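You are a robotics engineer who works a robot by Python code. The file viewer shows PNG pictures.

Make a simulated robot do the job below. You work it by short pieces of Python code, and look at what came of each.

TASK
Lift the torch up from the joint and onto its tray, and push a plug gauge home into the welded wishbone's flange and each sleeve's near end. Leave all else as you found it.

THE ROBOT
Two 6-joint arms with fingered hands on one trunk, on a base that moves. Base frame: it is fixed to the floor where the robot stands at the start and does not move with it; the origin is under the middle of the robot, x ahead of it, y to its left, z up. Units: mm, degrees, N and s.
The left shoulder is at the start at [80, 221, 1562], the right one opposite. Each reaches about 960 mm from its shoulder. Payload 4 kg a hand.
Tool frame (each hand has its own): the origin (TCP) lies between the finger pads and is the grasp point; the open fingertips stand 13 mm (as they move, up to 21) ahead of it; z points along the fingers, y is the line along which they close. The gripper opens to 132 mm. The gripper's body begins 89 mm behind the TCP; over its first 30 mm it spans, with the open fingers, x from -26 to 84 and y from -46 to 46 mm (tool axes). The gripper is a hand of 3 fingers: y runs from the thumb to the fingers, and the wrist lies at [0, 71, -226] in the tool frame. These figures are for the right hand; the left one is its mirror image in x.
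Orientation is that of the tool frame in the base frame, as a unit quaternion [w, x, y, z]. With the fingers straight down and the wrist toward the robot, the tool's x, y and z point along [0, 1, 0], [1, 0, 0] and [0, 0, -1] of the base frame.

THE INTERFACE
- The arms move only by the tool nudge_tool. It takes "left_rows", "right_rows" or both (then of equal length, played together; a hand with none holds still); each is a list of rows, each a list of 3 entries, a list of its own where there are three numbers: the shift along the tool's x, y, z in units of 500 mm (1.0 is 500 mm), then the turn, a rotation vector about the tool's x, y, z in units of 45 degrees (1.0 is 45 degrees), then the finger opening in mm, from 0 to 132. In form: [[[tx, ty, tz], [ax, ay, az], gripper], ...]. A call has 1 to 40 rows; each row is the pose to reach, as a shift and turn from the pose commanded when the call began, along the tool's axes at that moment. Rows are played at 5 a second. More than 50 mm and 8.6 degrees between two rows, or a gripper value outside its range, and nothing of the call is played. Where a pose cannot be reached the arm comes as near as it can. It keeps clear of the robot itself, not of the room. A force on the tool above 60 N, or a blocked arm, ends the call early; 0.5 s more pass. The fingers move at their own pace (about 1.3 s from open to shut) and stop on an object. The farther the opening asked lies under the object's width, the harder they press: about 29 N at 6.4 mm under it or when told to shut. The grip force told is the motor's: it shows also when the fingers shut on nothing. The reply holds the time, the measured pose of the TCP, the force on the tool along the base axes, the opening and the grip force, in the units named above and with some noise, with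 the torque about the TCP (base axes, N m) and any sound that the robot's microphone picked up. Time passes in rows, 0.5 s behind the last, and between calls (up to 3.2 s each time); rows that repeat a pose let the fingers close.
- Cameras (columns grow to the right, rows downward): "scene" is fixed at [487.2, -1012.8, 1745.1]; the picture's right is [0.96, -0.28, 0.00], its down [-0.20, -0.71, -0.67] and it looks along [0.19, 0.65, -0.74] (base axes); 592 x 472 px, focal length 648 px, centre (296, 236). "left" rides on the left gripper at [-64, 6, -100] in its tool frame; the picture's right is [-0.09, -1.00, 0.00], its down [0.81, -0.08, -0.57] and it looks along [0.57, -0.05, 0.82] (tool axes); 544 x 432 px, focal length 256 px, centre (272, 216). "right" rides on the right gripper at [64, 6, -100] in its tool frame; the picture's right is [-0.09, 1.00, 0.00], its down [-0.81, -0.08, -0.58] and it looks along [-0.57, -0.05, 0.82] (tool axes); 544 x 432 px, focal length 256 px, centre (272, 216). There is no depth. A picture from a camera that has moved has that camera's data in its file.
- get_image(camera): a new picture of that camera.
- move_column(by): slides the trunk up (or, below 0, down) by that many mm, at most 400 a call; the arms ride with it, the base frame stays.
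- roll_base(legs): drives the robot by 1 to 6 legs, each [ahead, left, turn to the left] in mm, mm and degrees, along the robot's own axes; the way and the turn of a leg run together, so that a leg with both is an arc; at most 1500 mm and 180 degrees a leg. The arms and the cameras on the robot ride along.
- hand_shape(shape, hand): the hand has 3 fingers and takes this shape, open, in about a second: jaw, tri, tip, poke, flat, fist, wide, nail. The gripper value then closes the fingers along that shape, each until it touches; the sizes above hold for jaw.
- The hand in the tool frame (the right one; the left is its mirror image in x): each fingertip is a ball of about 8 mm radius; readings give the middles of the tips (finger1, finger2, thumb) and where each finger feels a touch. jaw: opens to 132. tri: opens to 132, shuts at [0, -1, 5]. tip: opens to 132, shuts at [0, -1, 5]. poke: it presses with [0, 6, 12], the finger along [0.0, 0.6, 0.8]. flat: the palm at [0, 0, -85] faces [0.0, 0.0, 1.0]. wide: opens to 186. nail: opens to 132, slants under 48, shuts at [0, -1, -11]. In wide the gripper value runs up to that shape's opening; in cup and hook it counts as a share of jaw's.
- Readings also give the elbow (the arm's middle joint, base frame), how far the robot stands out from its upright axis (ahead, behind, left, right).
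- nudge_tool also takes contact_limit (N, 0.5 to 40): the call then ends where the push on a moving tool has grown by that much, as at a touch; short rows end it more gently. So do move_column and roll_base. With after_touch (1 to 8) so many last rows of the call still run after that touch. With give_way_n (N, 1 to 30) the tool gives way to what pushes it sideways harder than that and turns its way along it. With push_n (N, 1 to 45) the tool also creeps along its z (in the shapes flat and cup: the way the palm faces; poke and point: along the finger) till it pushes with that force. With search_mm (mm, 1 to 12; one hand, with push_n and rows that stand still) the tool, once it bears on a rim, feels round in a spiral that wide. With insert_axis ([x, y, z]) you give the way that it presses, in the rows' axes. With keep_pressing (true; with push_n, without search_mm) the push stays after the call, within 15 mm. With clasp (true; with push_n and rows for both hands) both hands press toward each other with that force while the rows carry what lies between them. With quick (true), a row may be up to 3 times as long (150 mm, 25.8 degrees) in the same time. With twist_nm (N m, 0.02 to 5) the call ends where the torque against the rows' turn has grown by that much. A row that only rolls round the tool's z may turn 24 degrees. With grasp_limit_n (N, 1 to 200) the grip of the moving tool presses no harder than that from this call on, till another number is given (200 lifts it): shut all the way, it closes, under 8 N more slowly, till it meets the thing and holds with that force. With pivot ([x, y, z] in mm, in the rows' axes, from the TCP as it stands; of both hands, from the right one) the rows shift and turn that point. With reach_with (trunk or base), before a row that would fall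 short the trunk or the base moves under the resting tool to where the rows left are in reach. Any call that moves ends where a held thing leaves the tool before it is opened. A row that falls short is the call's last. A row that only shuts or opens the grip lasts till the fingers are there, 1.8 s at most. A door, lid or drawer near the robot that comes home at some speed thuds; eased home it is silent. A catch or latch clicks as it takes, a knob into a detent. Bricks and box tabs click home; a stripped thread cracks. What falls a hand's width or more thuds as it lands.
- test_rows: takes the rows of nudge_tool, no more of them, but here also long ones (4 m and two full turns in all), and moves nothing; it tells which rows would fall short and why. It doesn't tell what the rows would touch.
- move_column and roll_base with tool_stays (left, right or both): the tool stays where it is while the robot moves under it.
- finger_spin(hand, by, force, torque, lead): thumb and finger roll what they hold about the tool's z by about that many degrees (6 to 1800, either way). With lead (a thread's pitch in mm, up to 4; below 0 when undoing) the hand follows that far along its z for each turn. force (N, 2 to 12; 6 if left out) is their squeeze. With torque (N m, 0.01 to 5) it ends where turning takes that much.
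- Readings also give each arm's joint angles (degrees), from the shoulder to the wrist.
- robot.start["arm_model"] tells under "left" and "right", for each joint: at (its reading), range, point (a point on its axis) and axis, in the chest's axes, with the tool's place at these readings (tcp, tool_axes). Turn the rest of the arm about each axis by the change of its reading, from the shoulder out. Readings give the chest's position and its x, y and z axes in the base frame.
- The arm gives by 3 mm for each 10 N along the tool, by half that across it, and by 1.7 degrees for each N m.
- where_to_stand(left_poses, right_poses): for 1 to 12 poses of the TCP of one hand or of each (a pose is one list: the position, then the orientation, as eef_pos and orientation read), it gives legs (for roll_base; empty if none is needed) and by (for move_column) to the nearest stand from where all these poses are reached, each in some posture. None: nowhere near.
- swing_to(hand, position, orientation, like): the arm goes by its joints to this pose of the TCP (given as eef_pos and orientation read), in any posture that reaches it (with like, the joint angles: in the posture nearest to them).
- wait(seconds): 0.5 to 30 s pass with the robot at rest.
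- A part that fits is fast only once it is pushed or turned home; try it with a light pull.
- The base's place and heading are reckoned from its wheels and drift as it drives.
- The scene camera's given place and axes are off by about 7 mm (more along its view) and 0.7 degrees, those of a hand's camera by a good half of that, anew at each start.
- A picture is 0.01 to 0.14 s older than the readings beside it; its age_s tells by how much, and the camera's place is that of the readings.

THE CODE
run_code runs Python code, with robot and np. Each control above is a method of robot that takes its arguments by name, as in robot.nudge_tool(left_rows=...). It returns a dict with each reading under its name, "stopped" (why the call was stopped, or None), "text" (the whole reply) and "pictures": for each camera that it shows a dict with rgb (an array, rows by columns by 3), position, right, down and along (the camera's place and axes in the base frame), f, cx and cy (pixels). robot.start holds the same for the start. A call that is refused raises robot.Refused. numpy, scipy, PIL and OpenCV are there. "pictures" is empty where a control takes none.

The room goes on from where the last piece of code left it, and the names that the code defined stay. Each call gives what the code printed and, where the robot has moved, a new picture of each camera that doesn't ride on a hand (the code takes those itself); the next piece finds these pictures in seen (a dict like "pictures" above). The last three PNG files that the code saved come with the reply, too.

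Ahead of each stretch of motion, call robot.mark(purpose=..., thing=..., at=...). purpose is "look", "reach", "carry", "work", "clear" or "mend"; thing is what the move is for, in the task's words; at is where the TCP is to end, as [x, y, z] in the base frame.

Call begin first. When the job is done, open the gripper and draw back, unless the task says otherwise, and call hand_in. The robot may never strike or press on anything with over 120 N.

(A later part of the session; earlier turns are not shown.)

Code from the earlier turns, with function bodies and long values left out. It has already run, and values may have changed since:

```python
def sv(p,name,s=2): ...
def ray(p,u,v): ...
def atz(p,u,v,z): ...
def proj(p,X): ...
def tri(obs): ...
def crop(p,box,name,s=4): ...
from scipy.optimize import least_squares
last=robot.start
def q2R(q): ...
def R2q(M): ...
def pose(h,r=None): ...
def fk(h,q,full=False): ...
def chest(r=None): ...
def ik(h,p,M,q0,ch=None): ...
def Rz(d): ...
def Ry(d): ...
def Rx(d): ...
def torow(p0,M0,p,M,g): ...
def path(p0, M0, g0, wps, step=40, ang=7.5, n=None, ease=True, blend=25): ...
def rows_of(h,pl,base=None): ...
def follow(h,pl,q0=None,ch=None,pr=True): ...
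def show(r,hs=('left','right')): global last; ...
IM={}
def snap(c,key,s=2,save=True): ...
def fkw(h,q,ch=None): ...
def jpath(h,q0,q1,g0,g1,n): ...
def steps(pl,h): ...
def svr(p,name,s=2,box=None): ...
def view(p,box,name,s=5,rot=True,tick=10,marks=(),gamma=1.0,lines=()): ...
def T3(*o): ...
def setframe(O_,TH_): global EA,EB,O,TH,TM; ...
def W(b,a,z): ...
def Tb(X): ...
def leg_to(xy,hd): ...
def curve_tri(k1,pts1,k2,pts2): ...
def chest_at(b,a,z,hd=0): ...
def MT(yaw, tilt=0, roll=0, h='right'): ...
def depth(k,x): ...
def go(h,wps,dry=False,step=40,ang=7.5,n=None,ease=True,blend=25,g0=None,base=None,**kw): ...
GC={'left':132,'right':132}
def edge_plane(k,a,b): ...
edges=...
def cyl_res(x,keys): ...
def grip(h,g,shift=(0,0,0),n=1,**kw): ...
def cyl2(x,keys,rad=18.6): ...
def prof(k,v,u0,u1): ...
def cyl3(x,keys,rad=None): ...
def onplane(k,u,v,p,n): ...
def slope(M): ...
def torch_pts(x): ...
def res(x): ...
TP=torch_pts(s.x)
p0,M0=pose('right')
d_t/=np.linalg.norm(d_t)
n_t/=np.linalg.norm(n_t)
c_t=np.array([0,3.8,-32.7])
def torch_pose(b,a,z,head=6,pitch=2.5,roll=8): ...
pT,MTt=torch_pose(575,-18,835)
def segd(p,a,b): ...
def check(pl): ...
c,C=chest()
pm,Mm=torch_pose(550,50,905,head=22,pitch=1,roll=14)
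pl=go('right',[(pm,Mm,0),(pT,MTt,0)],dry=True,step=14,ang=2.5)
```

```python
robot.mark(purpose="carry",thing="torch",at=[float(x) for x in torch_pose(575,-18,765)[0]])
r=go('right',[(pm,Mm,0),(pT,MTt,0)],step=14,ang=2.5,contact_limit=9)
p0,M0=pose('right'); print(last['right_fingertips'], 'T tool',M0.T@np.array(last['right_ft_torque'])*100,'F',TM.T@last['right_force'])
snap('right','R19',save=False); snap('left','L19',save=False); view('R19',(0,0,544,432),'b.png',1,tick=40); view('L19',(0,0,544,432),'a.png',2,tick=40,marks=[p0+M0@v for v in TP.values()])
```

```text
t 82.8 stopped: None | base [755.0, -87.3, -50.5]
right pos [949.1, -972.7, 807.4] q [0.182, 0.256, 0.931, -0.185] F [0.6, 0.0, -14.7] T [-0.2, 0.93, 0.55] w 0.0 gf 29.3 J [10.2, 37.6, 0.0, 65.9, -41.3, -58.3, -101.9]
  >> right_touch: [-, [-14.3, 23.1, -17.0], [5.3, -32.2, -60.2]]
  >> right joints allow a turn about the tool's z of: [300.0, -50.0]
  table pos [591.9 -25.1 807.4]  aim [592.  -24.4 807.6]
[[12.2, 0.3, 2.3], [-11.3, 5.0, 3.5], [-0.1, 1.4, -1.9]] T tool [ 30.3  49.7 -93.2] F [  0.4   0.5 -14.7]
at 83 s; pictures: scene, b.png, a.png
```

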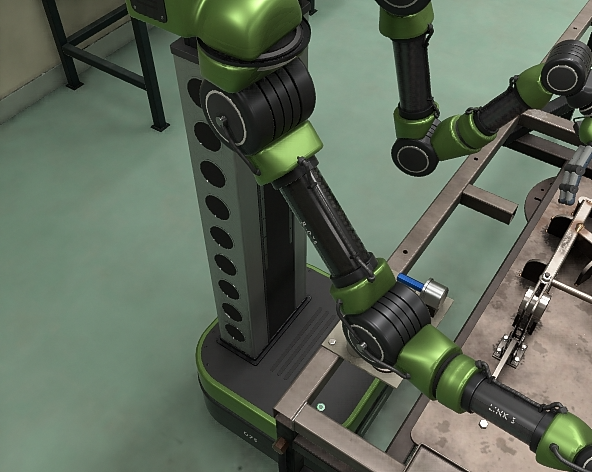

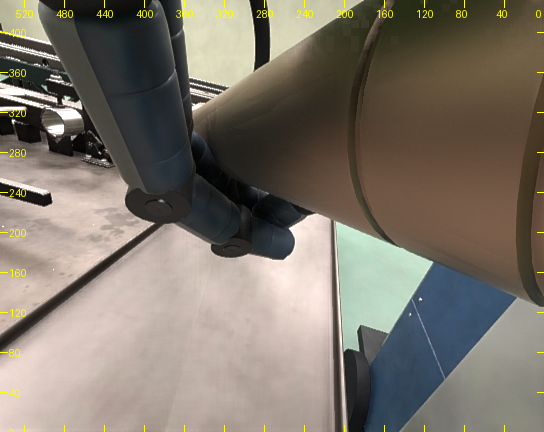

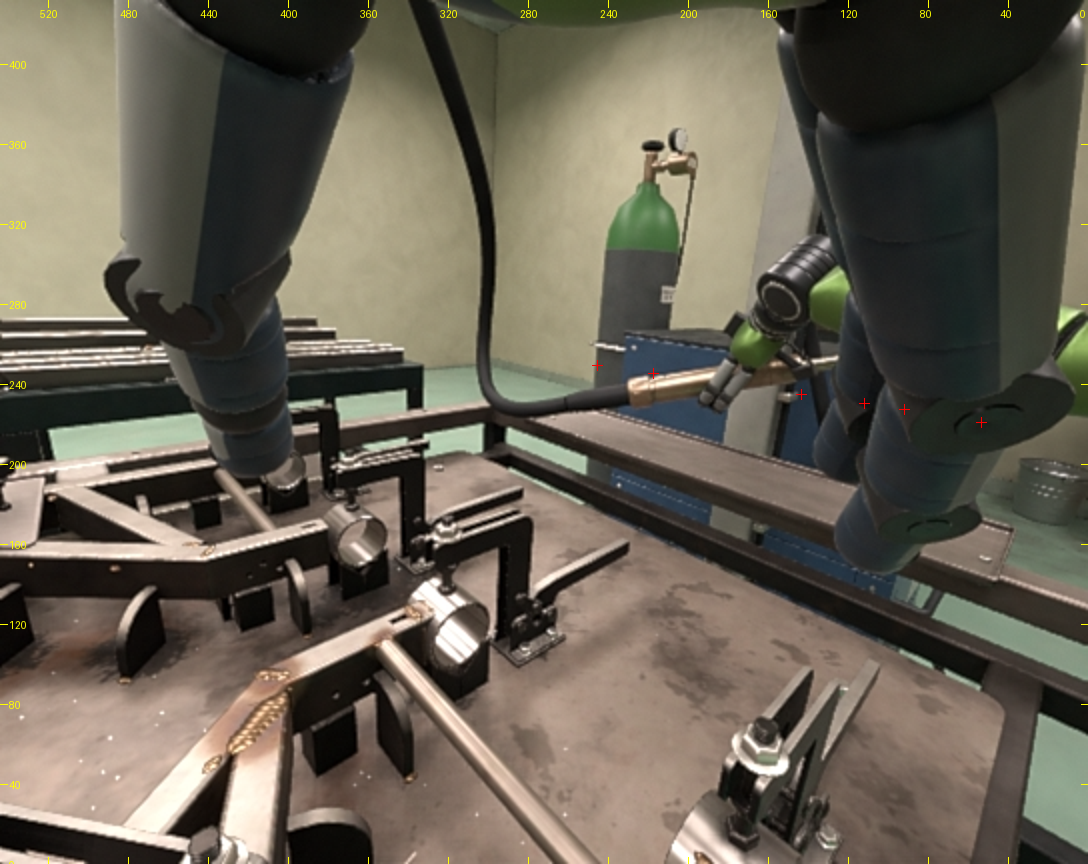

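```python
view('R19',(0,0,544,432),'a.png',2,tick=20,gamma=.7); view('L19',(110,200,320,330),'b.png',6)
```

```text
at 83 s; pictures: a.png, b.png
```

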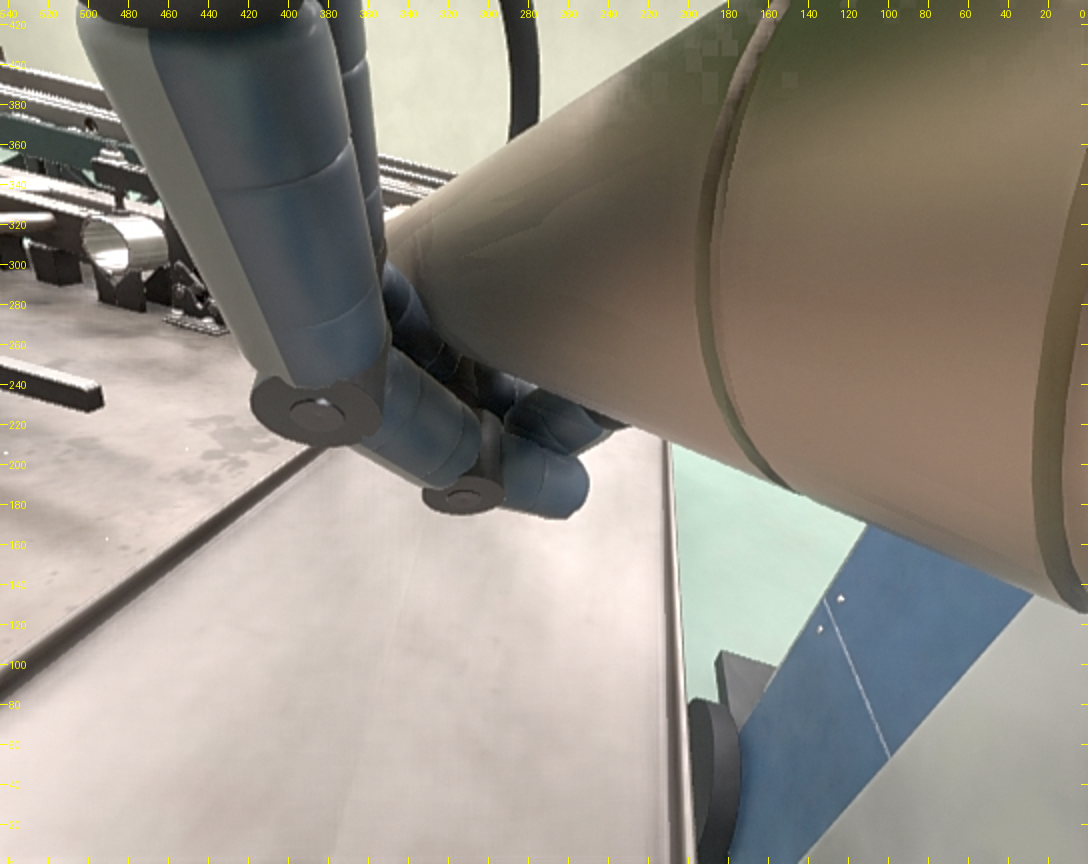

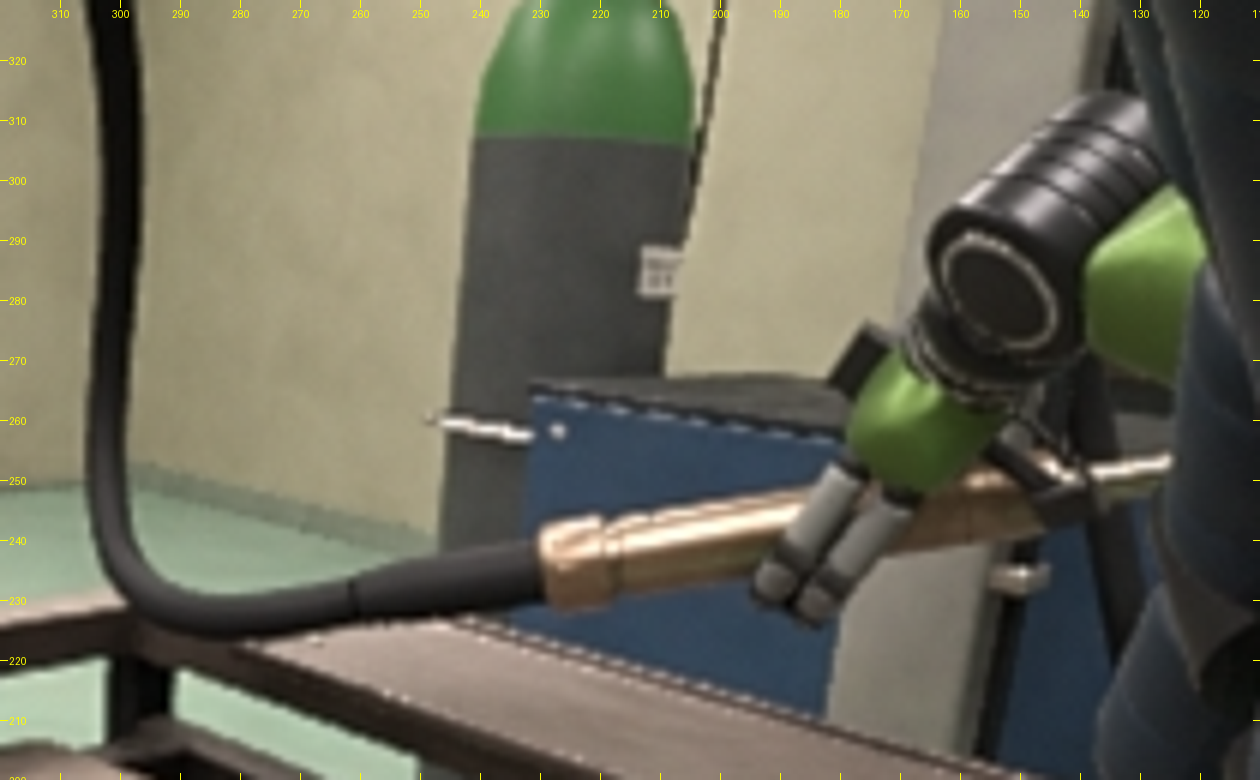

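```python
edges['R19']=[(340,329),(200,419),(225,217),(30,136)]
obs=[('L19','collar',224,236.3),('L19','boot',261,230),('L19','front',145,249)]
def res(x):
    Pp=torch_pts([*x[:5],0]); out=[]
    for k,nm,u,v in obs: out+=list((proj(IM[k],p0+M0@Pp[nm]+np.r_[x[5:8]])-[u,v])*(.3 if nm=='front' else 1))
    c=p0+M0@np.array([0,x[0],x[1]]); d=M0@np.array([-1,x[2],x[3]]); d/=np.linalg.norm(d)
    for u,v in edges['R19']:
        o,r_=ray(IM['R19'],u,v); n=np.cross(d,r_); n/=np.linalg.norm(n); out.append((abs((o-c)@n)-19)*2)
    return out+list(x[5:8]/5)
s=least_squares(res,[0,-35,.3,.6,105,0,0,0]); print(np.round(s.x,2).tolist(),s.fun)
TP=torch_pts([*s.x[:5],0]); c_t=np.array([0,s.x[0],s.x[1]])
for k,v in TP.items(): print(k,v,Tb(p0+M0@v))
d=TM.T@M0@(TP['boot']-TP['front']); print('head',np.degrees(np.arctan2(d[1],d[0])),'pitch',np.degrees(np.arcsin(-d[2]/np.linalg.norm(d))))
for u,v in [(208,200),(199,20),(390,207),(540,92)]: print(Tb(atz(IM['R19'],u,v,728)))
```

```text
[-41.27, 17.67, -0.38, 1.06, 57.7, 12.24, 5.85, 9.08] [  5.2  -2.3 -10.8   2.7   8.4  -3.4   0.5   0.7  -1.1  -0.8   2.4   1.2
   1.8]
front [ 38.3 -26.6 -22.9] [556.2 -61.5 817.3]
bend [ 86.3  -6.1 -74. ] [485.7 -55.1 835.5]
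neck [ 111.5   23.3 -100.7] [443.7 -34.5 840.3]
tip [ 146.3   97.6 -137.7] [376.6  25.5 838.5]
collar [-106.3  -82.1  130.5] [766.4 -75.  761.2]
boot [-178.5 -109.8  207.3] [871.5 -81.7 733.1]
head -3.6756587739514544 pitch 14.92461574959629
[763.2 -84.9 728. ]
[569.  -83.9 728. ]
[673.4  89.  728. ]
[548.6  86.3 728. ]
at 83 s; pictures: none, as the robot has not moved
```

```python
s=least_squares(res,[3,-38,.5,.767,105,0,0,0]); print(np.round(s.x,2).tolist(),s.fun)
TP=torch_pts([*s.x[:5],0]); c_t=np.array([0,s.x[0],s.x[1]])
for k,v in TP.items(): print(k,v,Tb(p0+M0@v))
d=TM.T@M0@(TP['boot']-TP['front']); print('head',np.degrees(np.arctan2(d[1],d[0])),'pitch',np.degrees(np.arcsin(-d[2]/np.linalg.norm(d))))
snap('scene','S19',save=False); view('S19',(400,350,592,472),'a.png',5,rot=False,marks=[p0+M0@v for v in TP.values()])
print([proj(IM['S19'],p0+M0@v) for v in TP.values()])
```

```text
[-2.26, -49.39, 0.53, 0.78, 85.41, -0.41, 2.04, -3.21] [ 0.7  0.1 -0.8  0.3  0.3  0.2 -0.1  0.  -0.5  0.5 -0.1  0.4 -0.6]
front [ 62.2 -35.1 -97.8] [501.7 -71.2 873.8]
bend [ 116.1  -61.2 -139.7] [ 443.7 -111.1  893.3]
neck [ 153.2  -60.2 -168.5] [ 398.5 -120.9  901.9]
tip [ 220.6  -31.8 -221. ] [ 309.2 -114.   910.9]
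collar [-96.6  48.7  25.8] [671.3  52.4 814.8]
boot [-176.1   90.5   87.6] [756.  114.3 785.3]
head 36.10683144127242 pitch 15.713584745770394
[array([577.6, 620.2]), array([522.2, 616.3]), array([484. , 597.5]), array([419.1, 544. ]), array([728.4, 625.7]), array([797.3, 628.2])]
at 83 s; pictures: a.png
```

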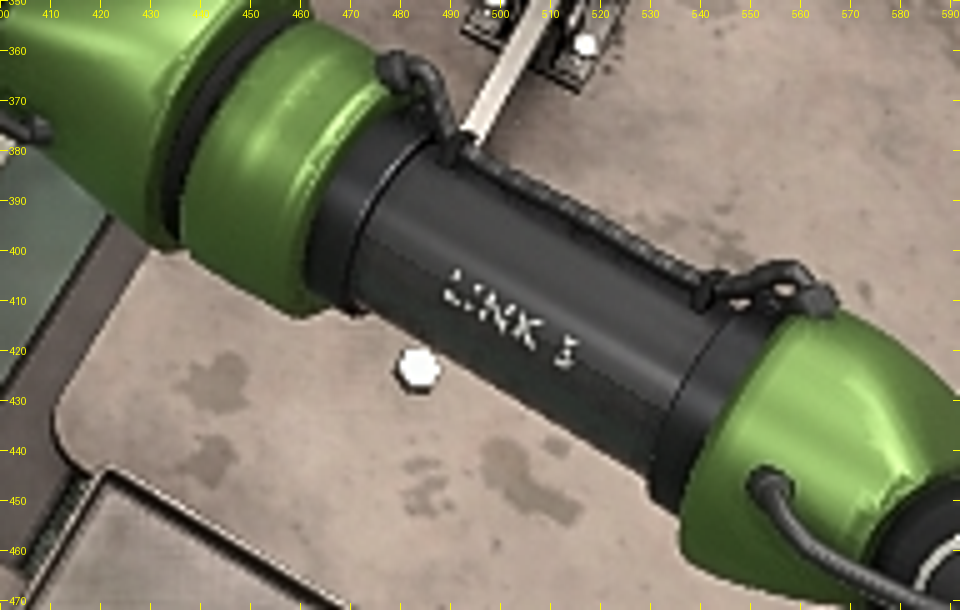

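```python
d_t=TP['boot']-TP['front']; d_t/=np.linalg.norm(d_t)
dw=M0@d_t; n_w=np.cross([0,0,1],dw); n_w/=np.linalg.norm(n_w); n_t=M0.T@n_w
for roll in (0,10,20):
  for z in (835,775):
    pT,MTt=torch_pose(565,-15,z,head=6,pitch=4,roll=roll)
    q,e=ik('right',pT,MTt,last['right_joint angles']); c,C=chest()
    print(roll,z,Tb(pT),q,round(e,1),[Tb(c+C@x) for x in fk('right',q,True)[2][3:6]])
  print('  z axis',TM.T@MTt[:,2]*10,'tips',[Tb(pT+MTt@np.array(t)) for t in last['right_fingertips']],'cam',Tb(pT+MTt@[76,6,-105]),'knuckles',Tb(pT+MTt@[12,42,-42]),Tb(pT+MTt@[0,-42,-42]))
print(ik('left',W(375,590,930),MT(-160,36,h='left'),last['left_joint angles']))
```

```text
0 835 [592.7 -28.1 796.2] [  5.5  42.3   0.   52.7 -58.3 -74.  -61.5] 0.0 [array([145.8, 139. , 967.8]), array([257.5, 128.9, 939.2]), array([488.4, 108.1, 958.8])]
0 775 [592.7 -28.1 736.2] [  5.5  44.4   0.   38.7 -61.8 -68.  -50.6] 0.0 [array([154.9, 138.2, 978.4]), array([258.5, 128.9, 927.3]), array([488.4, 108.1, 898.8])]
  z axis [ 5.5 -3.1 -7.8] tips [array([584.5, -27.1, 727. ]), array([605. , -25.7, 739.4]), array([592.2, -26.2, 737.5])] cam [476.8  18.7 770.9] knuckles [571.8  25.9 754.1] [558.1 -54.8 776.4]
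10 835 [591.9 -21.5 794. ] [  7.5  43.7   0.   53.6 -47.5 -76.4 -65.3] 0.0 [array([150.8, 128.5, 974.7]), array([263.2, 114.4, 950.7]), array([492.2,  85.7, 979.6])]
10 775 [591.9 -21.5 734. ] [  7.5  45.    0.   41.1 -50.1 -69.  -56.5] 0.0 [array([156.3, 127.8, 981.3]), array([262. , 114.6, 935.9]), array([492.2,  85.7, 919.6])]
  z axis [ 5.3 -1.7 -8.3] tips [array([583.5, -18.8, 725.3]), array([604.2, -19.8, 737.3]), array([591.4, -19.8, 735.6])] cam [477.2  19.8 778.4] knuckles [572.   28.8 761.3] [557.6 -54.4 769.6]
20 835 [591.1 -14.6 793. ] [  9.7  45.5   0.   53.  -37.1 -79.  -68. ] 0.0 [array([156.8, 116.1, 984. ]), array([269. ,  97.6, 962.4]), array([496.1,  60. , 996.2])]
20 775 [591.1 -14.6 733. ] [  9.7  46.4   0.   41.2 -38.9 -70.4 -61. ] 0.0 [array([160.5, 115.5, 988.8]), array([266.8,  98. , 946.2]), array([496.1,  60.1, 936.2])]
  z axis [ 5.1 -0.3 -8.6] tips [array([582.6, -10.4, 725. ]), array([603.5, -13.7, 736.3]), array([590.6, -13.2, 734.9])] cam [477.7  19.6 786.1] knuckles [572.3  30.5 768.9] [557.  -52.8 763.1]
(array([  11.6,   18.9,    0. ,  120.7,   20.9,  -90.9, -148.7]), 3.895999968946989e-13)
at 83 s; pictures: none, as the robot has not moved
```

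```python
def go2(wl,wr,n,**kw):
    pl=path(*pose('left'),GC['left'],wl,n=n); pr=path(*pose('right'),GC['right'],wr,n=n)
    for h,pp in (('left',pl),('right',pr)):
        q=np.array(last[h+'_joint angles'])
        for p,M,g in pp:
            q,e=ik(h,p,M,q)
            if e>2: raise RuntimeError(f'IK {h} {q} {e}')
    r=robot.nudge_tool(left_rows=rows_of('left',pl),right_rows=rows_of('right',pr),**kw); GC['left']=wl[-1][2]; GC['right']=wr[-1][2]
    show(r); return r
pT,MTt=torch_pose(565,-15,838,head=5,pitch=11,roll=8)
robot.mark(purpose="carry",thing="torch",at=[float(x) for x in pT-[0,0,60]])
r=go2([(W(375,590,930),MT(-158,36,h='left'),132)],[(pT,MTt,0)],n=13)
p0,M0=pose('right'); print(last['right_fingertips'], 'T table',TM.T@np.array(last['right_ft_torque'])*100,'F',TM.T@last['right_force'])
snap('right','R20',save=False); snap('left','L20',save=False); view('R20',(0,0,544,432),'b.png',1,tick=40); view('L20',(0,0,544,432),'a.png',2,tick=40,marks=[p0+M0@v for v in TP.values()])
view('L20',(120,160,400,330),'c.png',4)
```

```text
t 86.7 stopped: None | base [755.0, -87.3, -50.5]
left pos [1286.0, -413.1, 929.4] q [-0.268, -0.487, 0.816, -0.157] F [0.2, 1.2, -0.1] T [0.01, 0.0, 0.03] w 131.7 gf 0.1 J [11.7, 18.2, 0.0, 122.3, 19.5, -91.3, -146.7]
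right pos [948.7, -968.0, 795.5] q [0.175, 0.532, 0.812, -0.163] F [0.5, 0.7, -13.8] T [0.43, 0.46, 0.54] w 0.0 gf 29.0 J [6.9, 47.9, 0.0, 48.0, -49.0, -81.0, -68.8]
  >> right_touch: [-, [-15.0, 19.9, -15.0], [4.1, -26.0, -67.0]]
  >> left joints allow a turn about the tool's z of: [20.0, -40.0]
  >> right joints allow a turn about the tool's z of: [50.0, -90.0]
  >> heard: click
[[12.2, 0.3, 2.3], [-12.1, 4.3, 3.7], [-0.1, 1.4, -1.9]] T table [-8.1 62.4 54. ] F [ -0.2   0.8 -13.8]
at 87 s; pictures: scene, b.png, a.png, c.png
```

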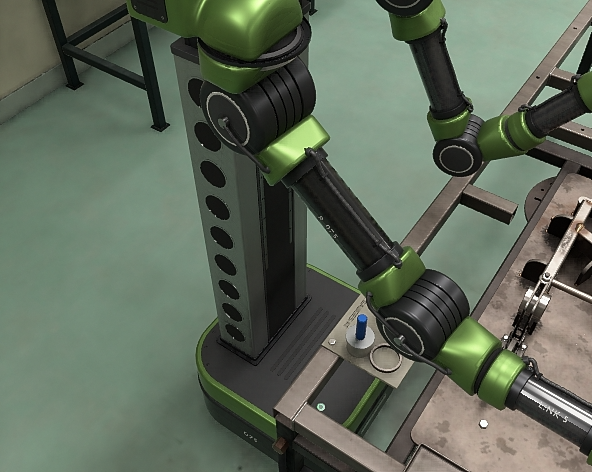

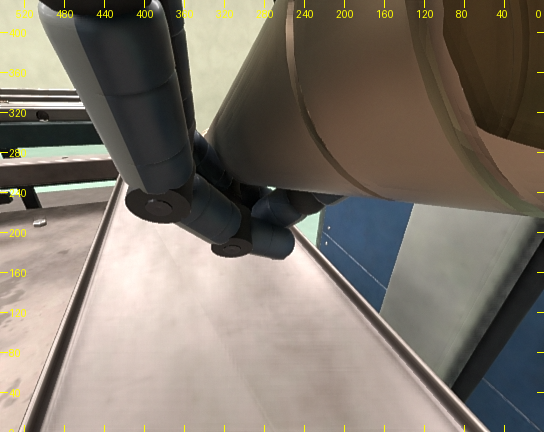

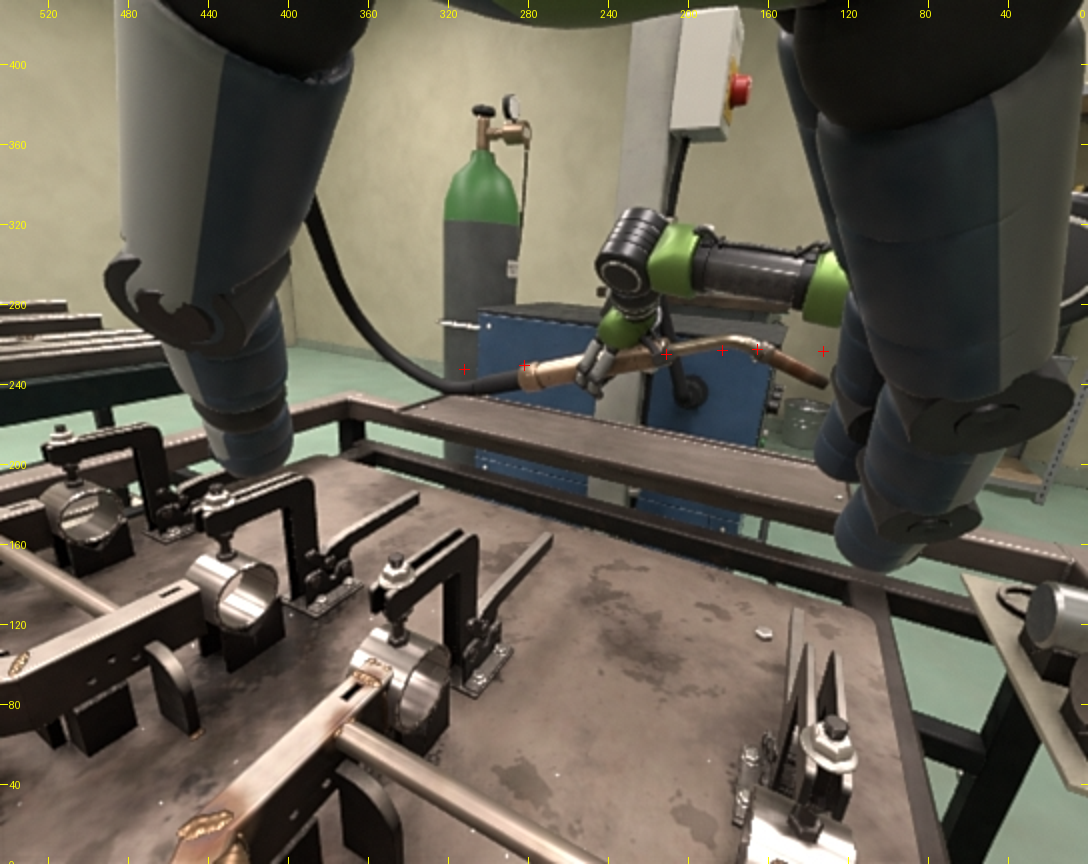

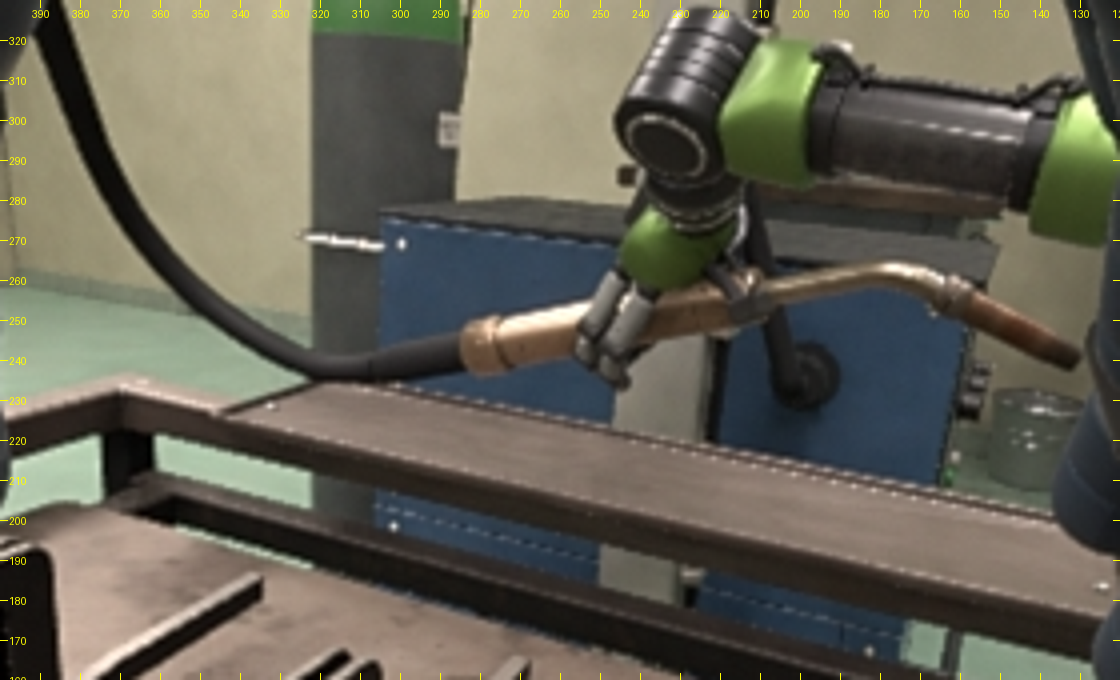

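```python
view('R20',(0,150,400,432),'a.png',3,tick=20,gamma=.7)
edges['R20']=[(336,305),(262,422),(280,248),(10,217)]
obs=[('L20','collar',279.5,243.5),('L20','boot',308,238.5),('L20','neck',161.5,256),('L20','tip',131,241)]
def res(x,key='R20'):
    Pp=torch_pts(x[:6]); out=[]
    for k,nm,u,v in obs: out+=list((proj(IM[k],p0+M0@Pp[nm]+np.r_[x[6:9]])-[u,v]))
    c=p0+M0@np.array([0,x[0],x[1]]); d=M0@np.array([-1,x[2],x[3]]); d/=np.linalg.norm(d)
    for u,v in edges[key]:
        o,r_=ray(IM[key],u,v); n=np.cross(d,r_); n/=np.linalg.norm(n); out.append((abs((o-c)@n)-19)*2)
    return out+list(x[6:9]/5)
s=least_squares(res,[0,-50,.4,.9,85,-30,0,0,0]); print(np.round(s.x,2).tolist(),s.fun)
TP=torch_pts(s.x[:6]); c_t=np.array([0,s.x[0],s.x[1]])
for k,v in TP.items(): print(k,v,Tb(p0+M0@v))
d=TM.T@M0@(TP['boot']-TP['front']); print('head',np.degrees(np.arctan2(d[1],d[0])),'pitch',np.degrees(np.arcsin(-d[2]/np.linalg.norm(d))))
nn=TP['tip']-TP['front']; dd=(TP['boot']-TP['front'])/327; nn-=dd*(nn@dd); nn/=np.linalg.norm(nn)
print('trigger tool',TP['front']+dd*58-nn*24)
```

```text
[-7.04, -52.62, 0.42, 0.99, 86.77, -49.67, 7.29, 8.8, -7.29] [-1.1  0.2 -2.   0.3  2.6  1.1 -0.6 -0.4 -0.8  0.6 -0.4  0.1  1.5  1.8
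 -1.5]
front [  59.2  -32.  -111. ] [481.3 -17.2 869.2]
bend [ 110.4  -51.7 -159.2] [411.4 -14.7 890. ]
neck [ 152.4  -52.3 -180.3] [366.2  -1.5 889.5]
tip [ 238.2  -35.3 -201.6] [288.5  38.4 867.8]
collar [-89.5  30.7  35.6] [688.9 -20.6 802.6]
boot [-163.9   62.   108.9] [792.6 -22.4 769.3]
head -0.9530845311370281 pitch 17.784754899814484
trigger tool [  3.6 -30.2 -81.9]
at 87 s; pictures: a.png
```

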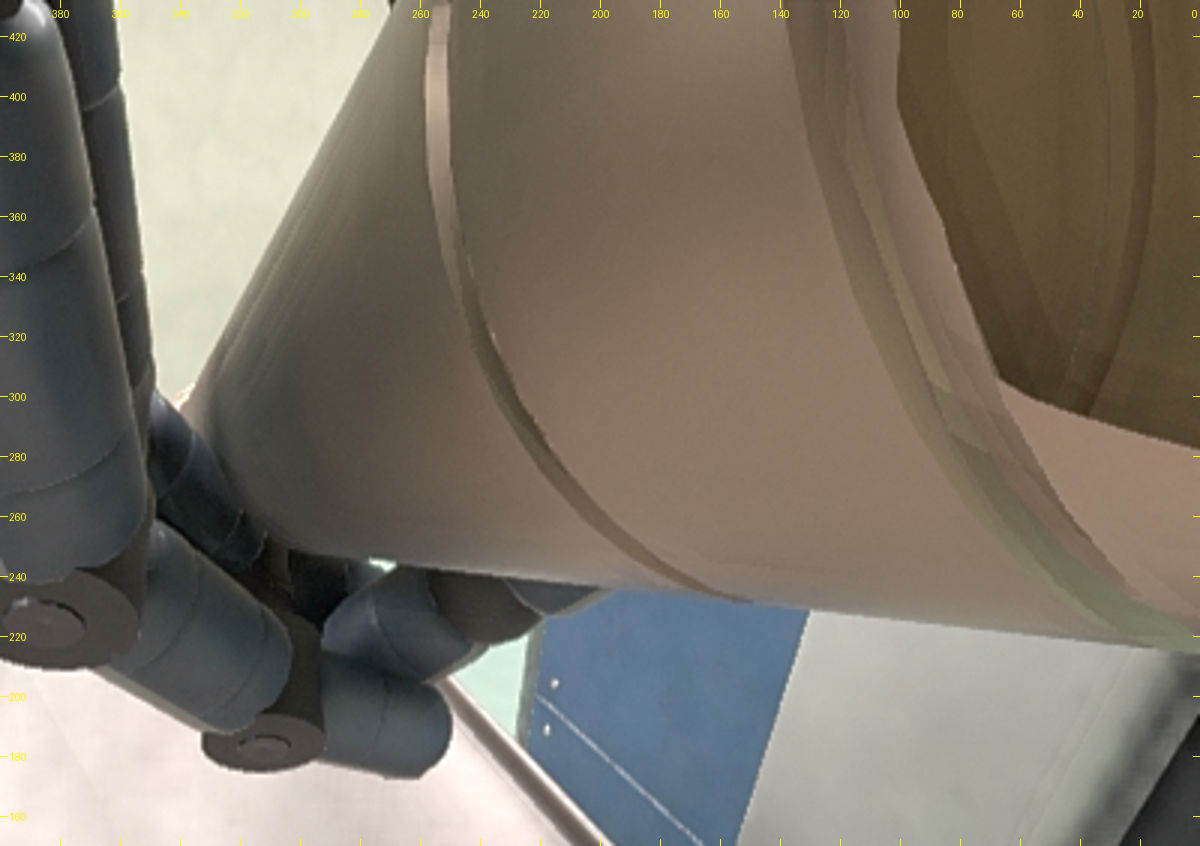

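```python
d_t=dd; dw=M0@d_t; n_w=np.cross([0,0,1],dw); n_w/=np.linalg.norm(n_w); n_t=M0.T@n_w
print(Tb(p0+M0@c_t))
pT,MTt=torch_pose(566,-16,790,head=2,pitch=15,roll=2)
print([Tb(pT+MTt@np.array(t)) for t in last['right_fingertips']],[ (k,Tb(pT+MTt@v)) for k,v in TP.items()])
robot.mark(purpose="carry",thing="torch",at=[float(x) for x in pT-[0,0,15]])
r=go('right',[(pT,MTt,0)],step=8,contact_limit=12)
p0,M0=pose('right'); print(last['right_fingertips'], 'T table',TM.T@np.array(last['right_ft_torque'])*100,'F',TM.T@last['right_force'])
print([Tb(p0+M0@np.array(t)) for t in last['right_fingertips']])
snap('right','R21',save=False); snap('left','L21',save=False); view('R21',(0,0,544,432),'b.png',1,tick=40)
view('L21',(120,160,400,330),'c.png',4)
```

```text
[563.9 -18.6 842.7]
[array([583.3, -14.8, 736. ]), array([605.5, -16.2, 746.6]), array([592. , -15.6, 745.6])] [('front', array([482.2, -18.9, 812.5])), ('bend', array([411.3, -20. , 829.9])), ('neck', array([365.8,  -8.7, 827.6])), ('tip', array([287.6,  28.8, 803.5])), ('collar', array([692.7, -11.6, 756. ])), ('boot', array([797.9,  -7.9, 727.8]))]
t 89.8 stopped: None | base [755.0, -87.3, -50.5]
right pos [954.7, -968.2, 742.7] q [0.214, 0.521, 0.812, -0.155] F [-0.5, 1.0, -11.3] T [-0.08, 0.11, 0.17] w 0.0 gf 28.8 J [7.4, 45.9, 0.0, 42.6, -48.3, -71.9, -61.8]
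  >> right_touch: [-, [-14.8, 19.4, -19.7], [-3.1, -11.5, -26.0]]
  >> right joints allow a turn about the tool's z of: [30.0, -80.0]
  table pos [592.  -17.9 742.7]  aim [592.4 -17.3 744. ]
[[12.2, 0.3, 2.3], [-11.4, 1.7, 3.4], [-0.1, 1.4, -1.9]] T table [-13.6   0.8  17. ] F [ -1.1   0.3 -11.3]
[array([583. , -15.4, 734.5]), array([603.6, -19.3, 745.5]), array([591.5, -16.3, 744.3])]
at 90 s; pictures: scene, b.png, c.png
```

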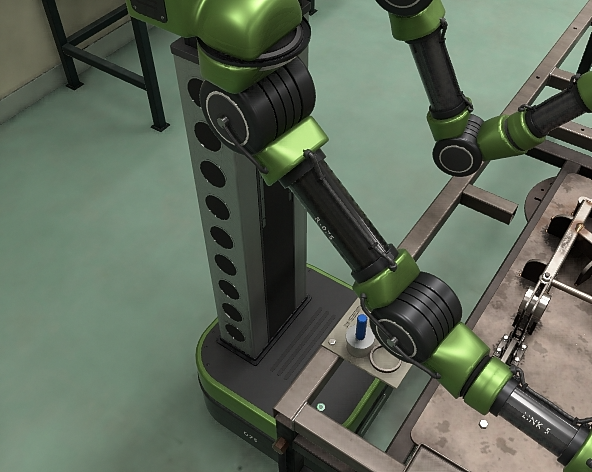

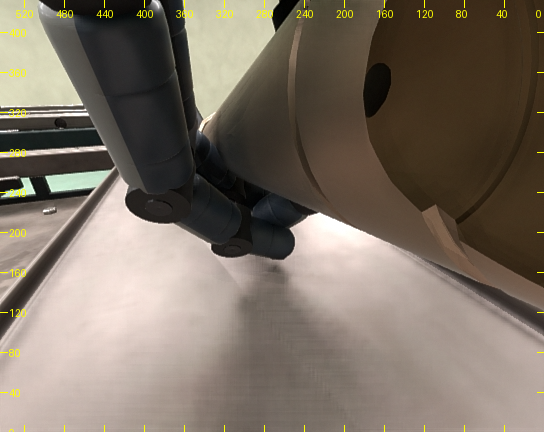

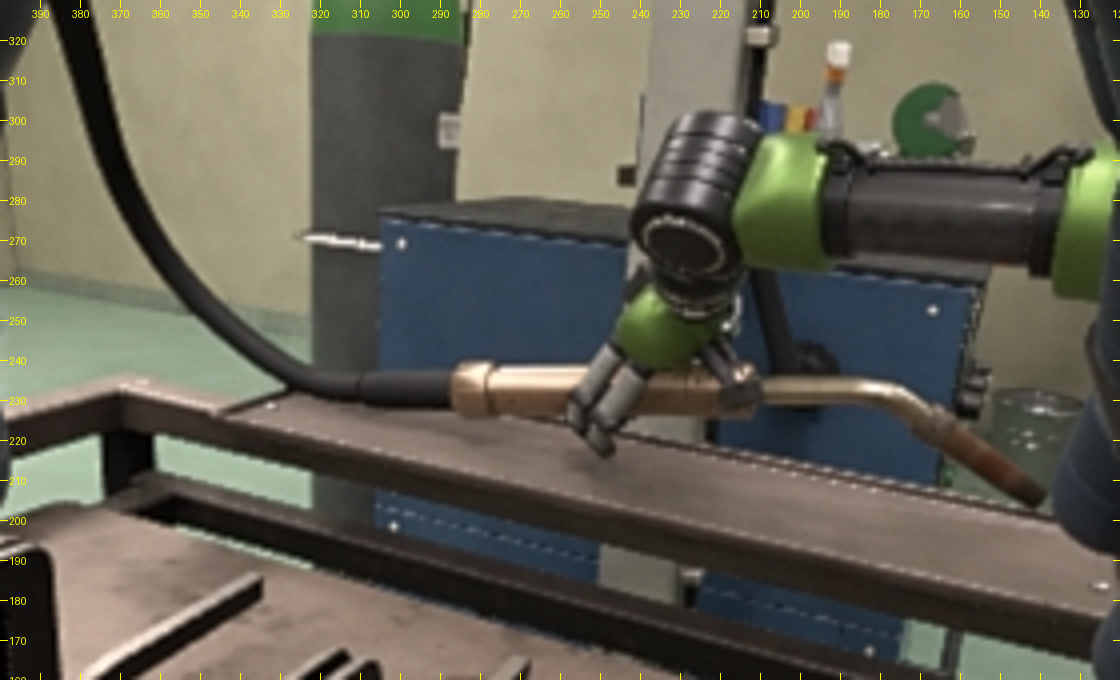

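```python
edges['R21']=[(340,315),(252,422),(262,238),(10,133)]
obs=[('L21','collar',282,232.5),('L21','boot',310,233.5),('L21','neck',165.5,223.5),('L21','tip',140,205.5)]
s=least_squares(res,[0,-50,.4,.7,85,-60,7,8,-7],args=('R21',)); print(np.round(s.x,2).tolist(),s.fun)
TP=torch_pts(s.x[:6]); c_t=np.array([0,s.x[0],s.x[1]])
for k,v in TP.items(): print(k,v,Tb(p0+M0@v))
d=TM.T@M0@(TP['boot']-TP['front']); print('head',np.degrees(np.arctan2(d[1],d[0])),'pitch',np.degrees(np.arcsin(-d[2]/np.linalg.norm(d))))
view('R21',(0,0,544,432),'a.png',2,tick=20)
```

```text
[-4.87, -52.49, 0.37, 0.82, 88.93, -35.4, 4.8, 5.9, -9.14] [-1.3  0.4 -0.7 -0.1  2.7  1.4 -1.2 -0.5 -0.3  0.3 -0.1 -0.1  1.   1.2
 -1.8]
front [  66.1  -29.3 -106.7] [477.4 -15.2 801.7]
bend [ 121.5  -47.8 -150.5] [405.1 -14.3 811.8]
neck [ 163.8  -44.8 -170.9] [360.8   0.9 807.7]
tip [ 246.2  -17.2 -194.3] [288.   48.7 785.1]
collar [-96.   30.6  26.2] [692.8 -13.  768.1]
boot [-177.1   60.6   92.6] [800.5 -11.9 751.4]
head 0.5823529967281054 pitch 8.847211532221511
at 90 s; pictures: a.png
```

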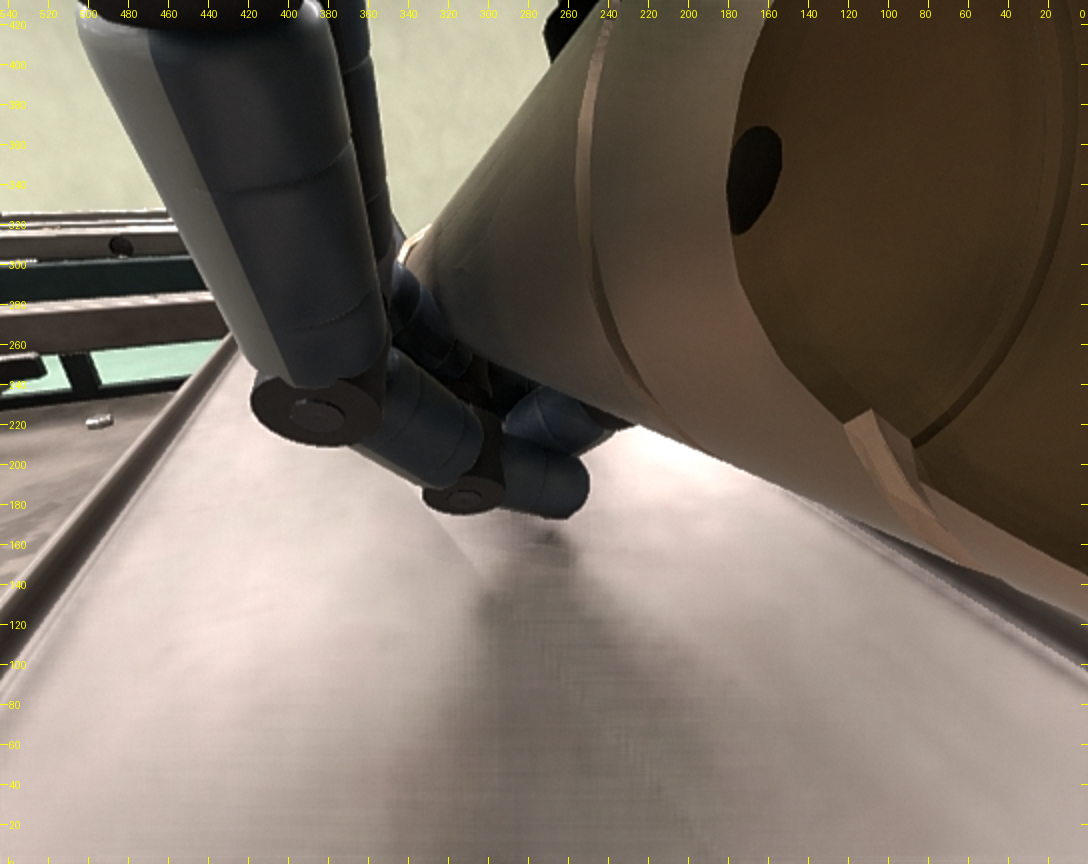

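```python
print(TM.T@M0*10)
for w in (0,30,45,60,70):
    print(w,[Tb(p0+M0@np.array(t)) for t in ([12,w/2+8,5],[-12,w/2+8,5.],[0,-w/2-9,4])])
for rl in (-8,-14):
    MM=M0@Rx(rl); print(rl,[Tb(p0+MM@np.array(t)) for t in ([12,38,5],[-12,38,5.],[0,-39,4])], ik('right',p0,MM,last['right_joint angles']))
```

```text
[[-8.3  2.6  4.8]
 [ 2.1  9.6 -1.6]
 [-5.1 -0.3 -8.6]]
0 [array([586.5,  -8.5, 732.1]), array([606.5, -13.6, 744.3]), array([591.5, -27.3, 739.5])]
30 [array([590.5,   6. , 731.6]), array([610.5,   0.9, 743.8]), array([587.6, -41.7, 739.9])]
45 [array([592.4,  13.2, 731.4]), array([612.5,   8.1, 743.6]), array([585.6, -48.9, 740.2])]
60 [array([594.4,  20.5, 731.2]), array([614.4,  15.3, 743.4]), array([583.6, -56.2, 740.4])]
70 [array([595.7,  25.3, 731.1]), array([615.8,  20.2, 743.3]), array([582.3, -61. , 740.5])]
-8 [array([591.9,  21.6, 735.8]), array([611.9,  16.5, 748. ]), array([586.5, -56.1, 735.7])] (array([ 10.2,  44.4,   0. ,  45.9, -39.4, -68.1, -68.1]), 3.6986756602256093e-13)
-14 [array([589.9,  22. , 739.2]), array([609.9,  16.9, 751.4]), array([588.7, -55.6, 732.3])] (array([ 12.4,  43.5,   0. ,  48.2, -32.1, -65.8, -73.3]), 3.51039061385867e-13)
at 90 s; pictures: none, as the robot has not moved
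```

```python
robot.mark(purpose="clear",thing="torch",at=[float(x) for x in p0+[0,0,130]])
ws=[5,10,15,20,25,30,35,40,46,53,62]
dz=M0.T@np.array([0,0,-2.])/500
r=robot.nudge_tool(right_rows=[[list(map(float,dz)),[0,0,0],w] for w in ws]); GC['right']=62; show(r,('right',))
p0,M0=pose('right'); print(last['right_fingertips'], 'T table',TM.T@np.array(last['right_ft_torque'])*100,'F',TM.T@last['right_force'])
snap('right','R22',save=False); snap('left','L22',save=False); view('R22',(0,0,544,432),'b.png',2,tick=40)
view('L22',(120,160,400,330),'c.png',4)
```

```text
t 93.5 stopped: None | base [755.0, -87.3, -50.4]
right pos [958.7, -968.5, 746.0] q [0.209, 0.514, 0.817, -0.157] F [2.8, 2.9, 5.6] T [0.18, -0.26, 0.08] w 67.5 gf 0.2 J [7.2, 47.0, 0.0, 40.7, -48.9, -71.3, -62.1]
  >> right_touch: [[15.9, 48.3, 14.1], [-12.9, 37.8, 4.5], -]
  >> right joints allow a turn about the tool's z of: [30.0, -80.0]
[[12.1, 45.3, 5.0], [-12.2, 44.1, 5.0], [-0.1, -40.4, 3.8]] T table [31.5 -2.6  8. ] F [-0.5  4.   5.6]
at 94 s; pictures: scene, b.png, c.png
```

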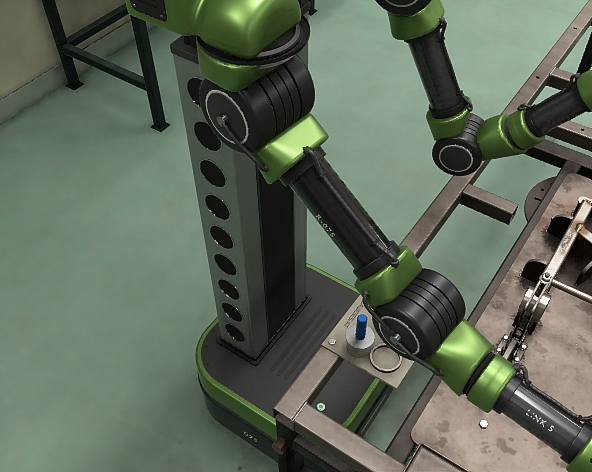

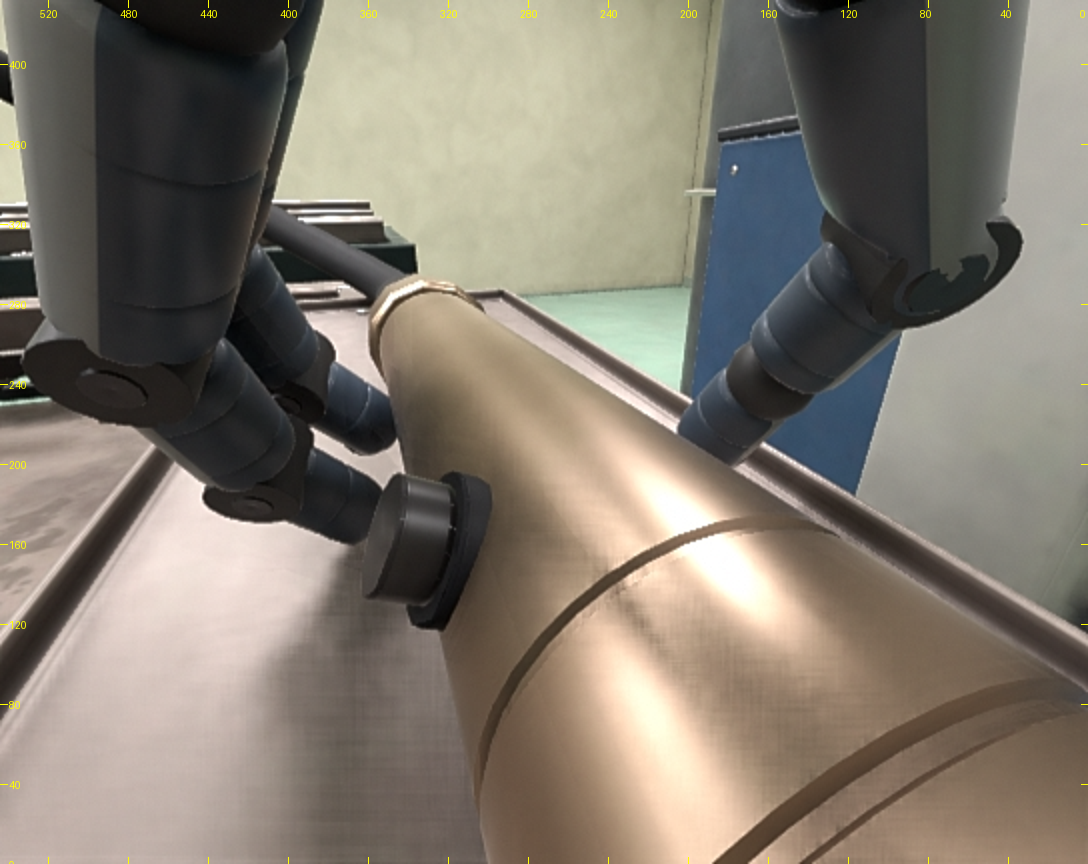

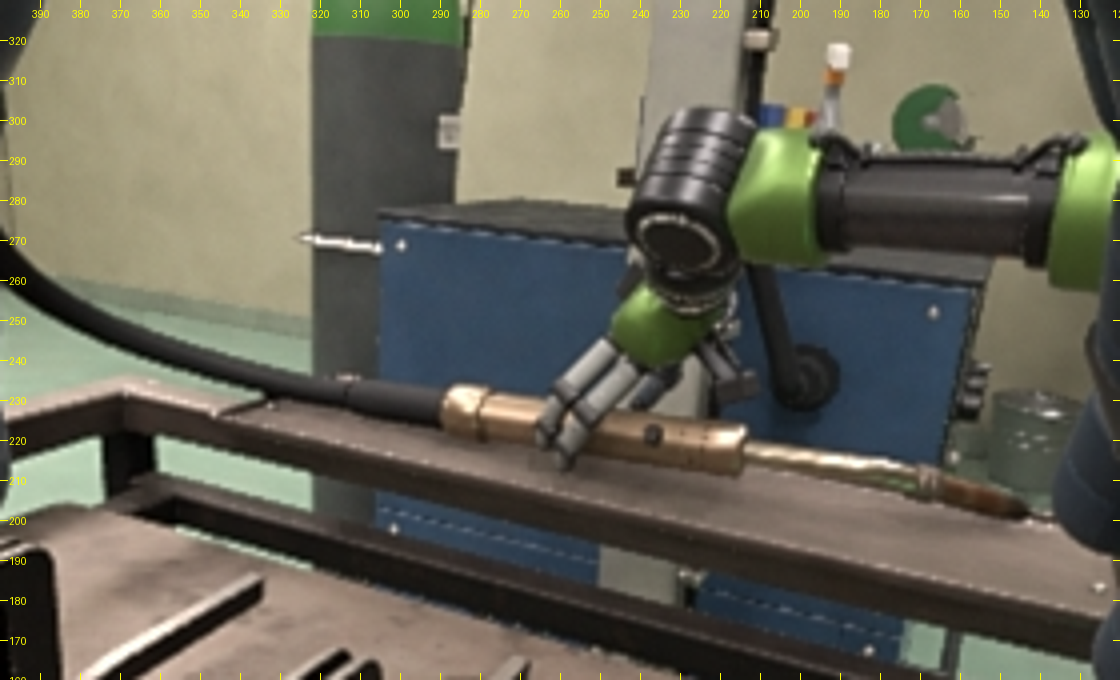

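```python
edges['R22']=[(350,237),(300.5,10),(290,267),(25,98)]
obs=[('L22','collar',284.5,226),('L22','boot',313,231),('L22','front',213.5,218),('L22','neck',168.5,210),('L22','tip',143,201.5)]
for r0 in (150,180,210):
    s=least_squares(res,[10,-10,.4,.6,120,r0,7,8,-7],args=('R22',)); print(np.round(s.x,2).tolist(),s.fun)
TP=torch_pts(s.x[:6]); c_t=np.array([0,s.x[0],s.x[1]])
for k,v in TP.items(): print(k,v,Tb(p0+M0@v))
d=TM.T@M0@(TP['boot']-TP['front']); print('head',np.degrees(np.arctan2(d[1],d[0])),'pitch',np.degrees(np.arcsin(-d[2]/np.linalg.norm(d))))
view('L22',(110,175,230,235),'a.png',9,gamma=.8)
for u,v in [(294,287),(5,100),(540,76),(465,205)]: print(Tb(atz(IM['R22'],u,v,730)))
```

```text
[11.35, -12.37, 0.32, 0.64, 118.38, 210.51, 8.54, 7.33, -3.06] [-1.7  1.1 -1.4  0.1  0.7 -0.4  1.3 -0.2  0.2  0.1 -0.3  0.1  0.5 -0.4
  1.7  1.5 -0.6]
[11.35, -12.37, 0.32, 0.64, 118.38, 210.51, 8.54, 7.33, -3.06] [-1.7  1.1 -1.4  0.1  0.7 -0.4  1.3 -0.2  0.2  0.1 -0.3  0.1  0.5 -0.4
  1.7  1.5 -0.6]
[11.35, -12.37, 0.32, 0.64, 118.38, 210.51, 8.54, 7.33, -3.06] [-1.7  1.1 -1.4  0.1  0.7 -0.4  1.3 -0.2  0.2  0.1 -0.3  0.1  0.5 -0.4
  1.7  1.5 -0.6]
front [ 96.2 -19.  -74.3] [473.5  -2.7 762.5]
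bend [ 155.7  -39.5 -111.4] [400.5  -4.8 765.5]
neck [ 192.4  -66.3 -123.5] [357.2 -21.6 758.6]
tip [ 252.9 -132.9 -126.8] [288.  -73.7 733.8]
collar [-81.   36.9  39.7] [691.2  -1.6 750.9]
boot [-169.6   64.9   96.7] [800.   -1.  745.1]
head 0.28513599434561354 pitch 3.0617739655687513
[927.2 -89.6 730. ]
[523.3 -83.2 730. ]
[570.7  79.2 730. ]
[664.5  85.8 730. ]
at 94 s; pictures: a.png
```

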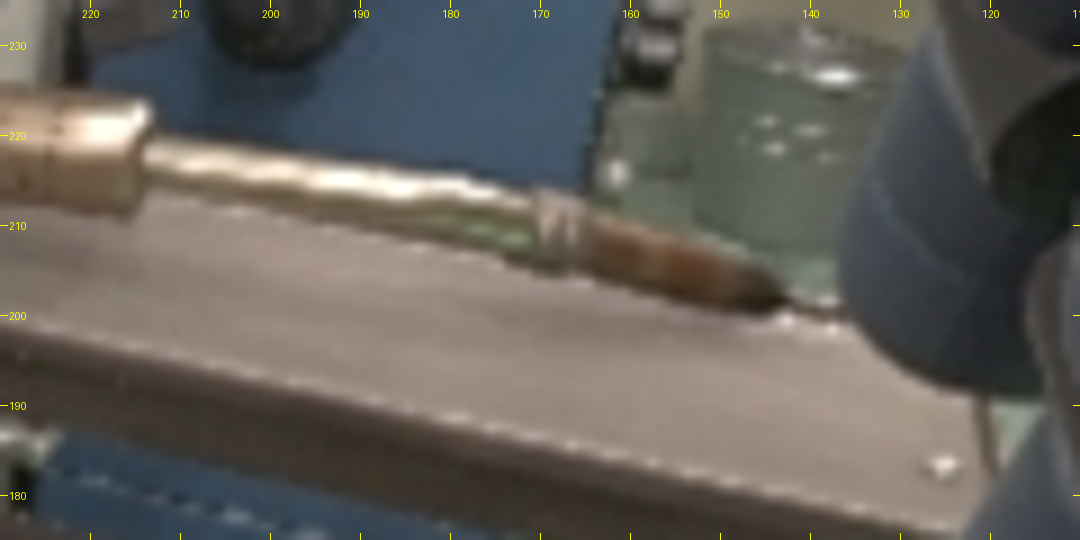

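```python
p0,M0=pose('right')
pl=[(p0+TM@np.array(d,float),M0,w) for d,w in [([0,1,1],72),([0,2,2],78),([0,4,3],84),([0,5,5],88),([-4,5,14],90),([-12,6,32],90),([-25,8,60],90),([-40,10,90],90),([-48,12,108],90)]]
robot.mark(purpose="clear",thing="torch",at=[float(x) for x in pl[-1][0]])
r=robot.nudge_tool(right_rows=rows_of('right',pl)); GC['right']=90; show(r,('right',))
snap('right','R23',save=False); snap('left','L23',save=False); view('R23',(0,0,544,432),'b.png',2,tick=40)
view('L23',(110,160,400,330),'c.png',4)
```

```text
t 96.7 stopped: None | base [755.0, -87.3, -50.5]
right pos [935.5, -924.8, 849.3] q [0.206, 0.515, 0.817, -0.159] F [0.1, -0.1, 0.1] T [0.04, 0.05, 0.0] w 91.6 gf 0.0 J [6.5, 38.2, 0.0, 74.1, -46.4, -88.8, -80.1]
  >> right joints allow a turn about the tool's z of: [60.0, -80.0]
at 97 s; pictures: scene, b.png, c.png
```

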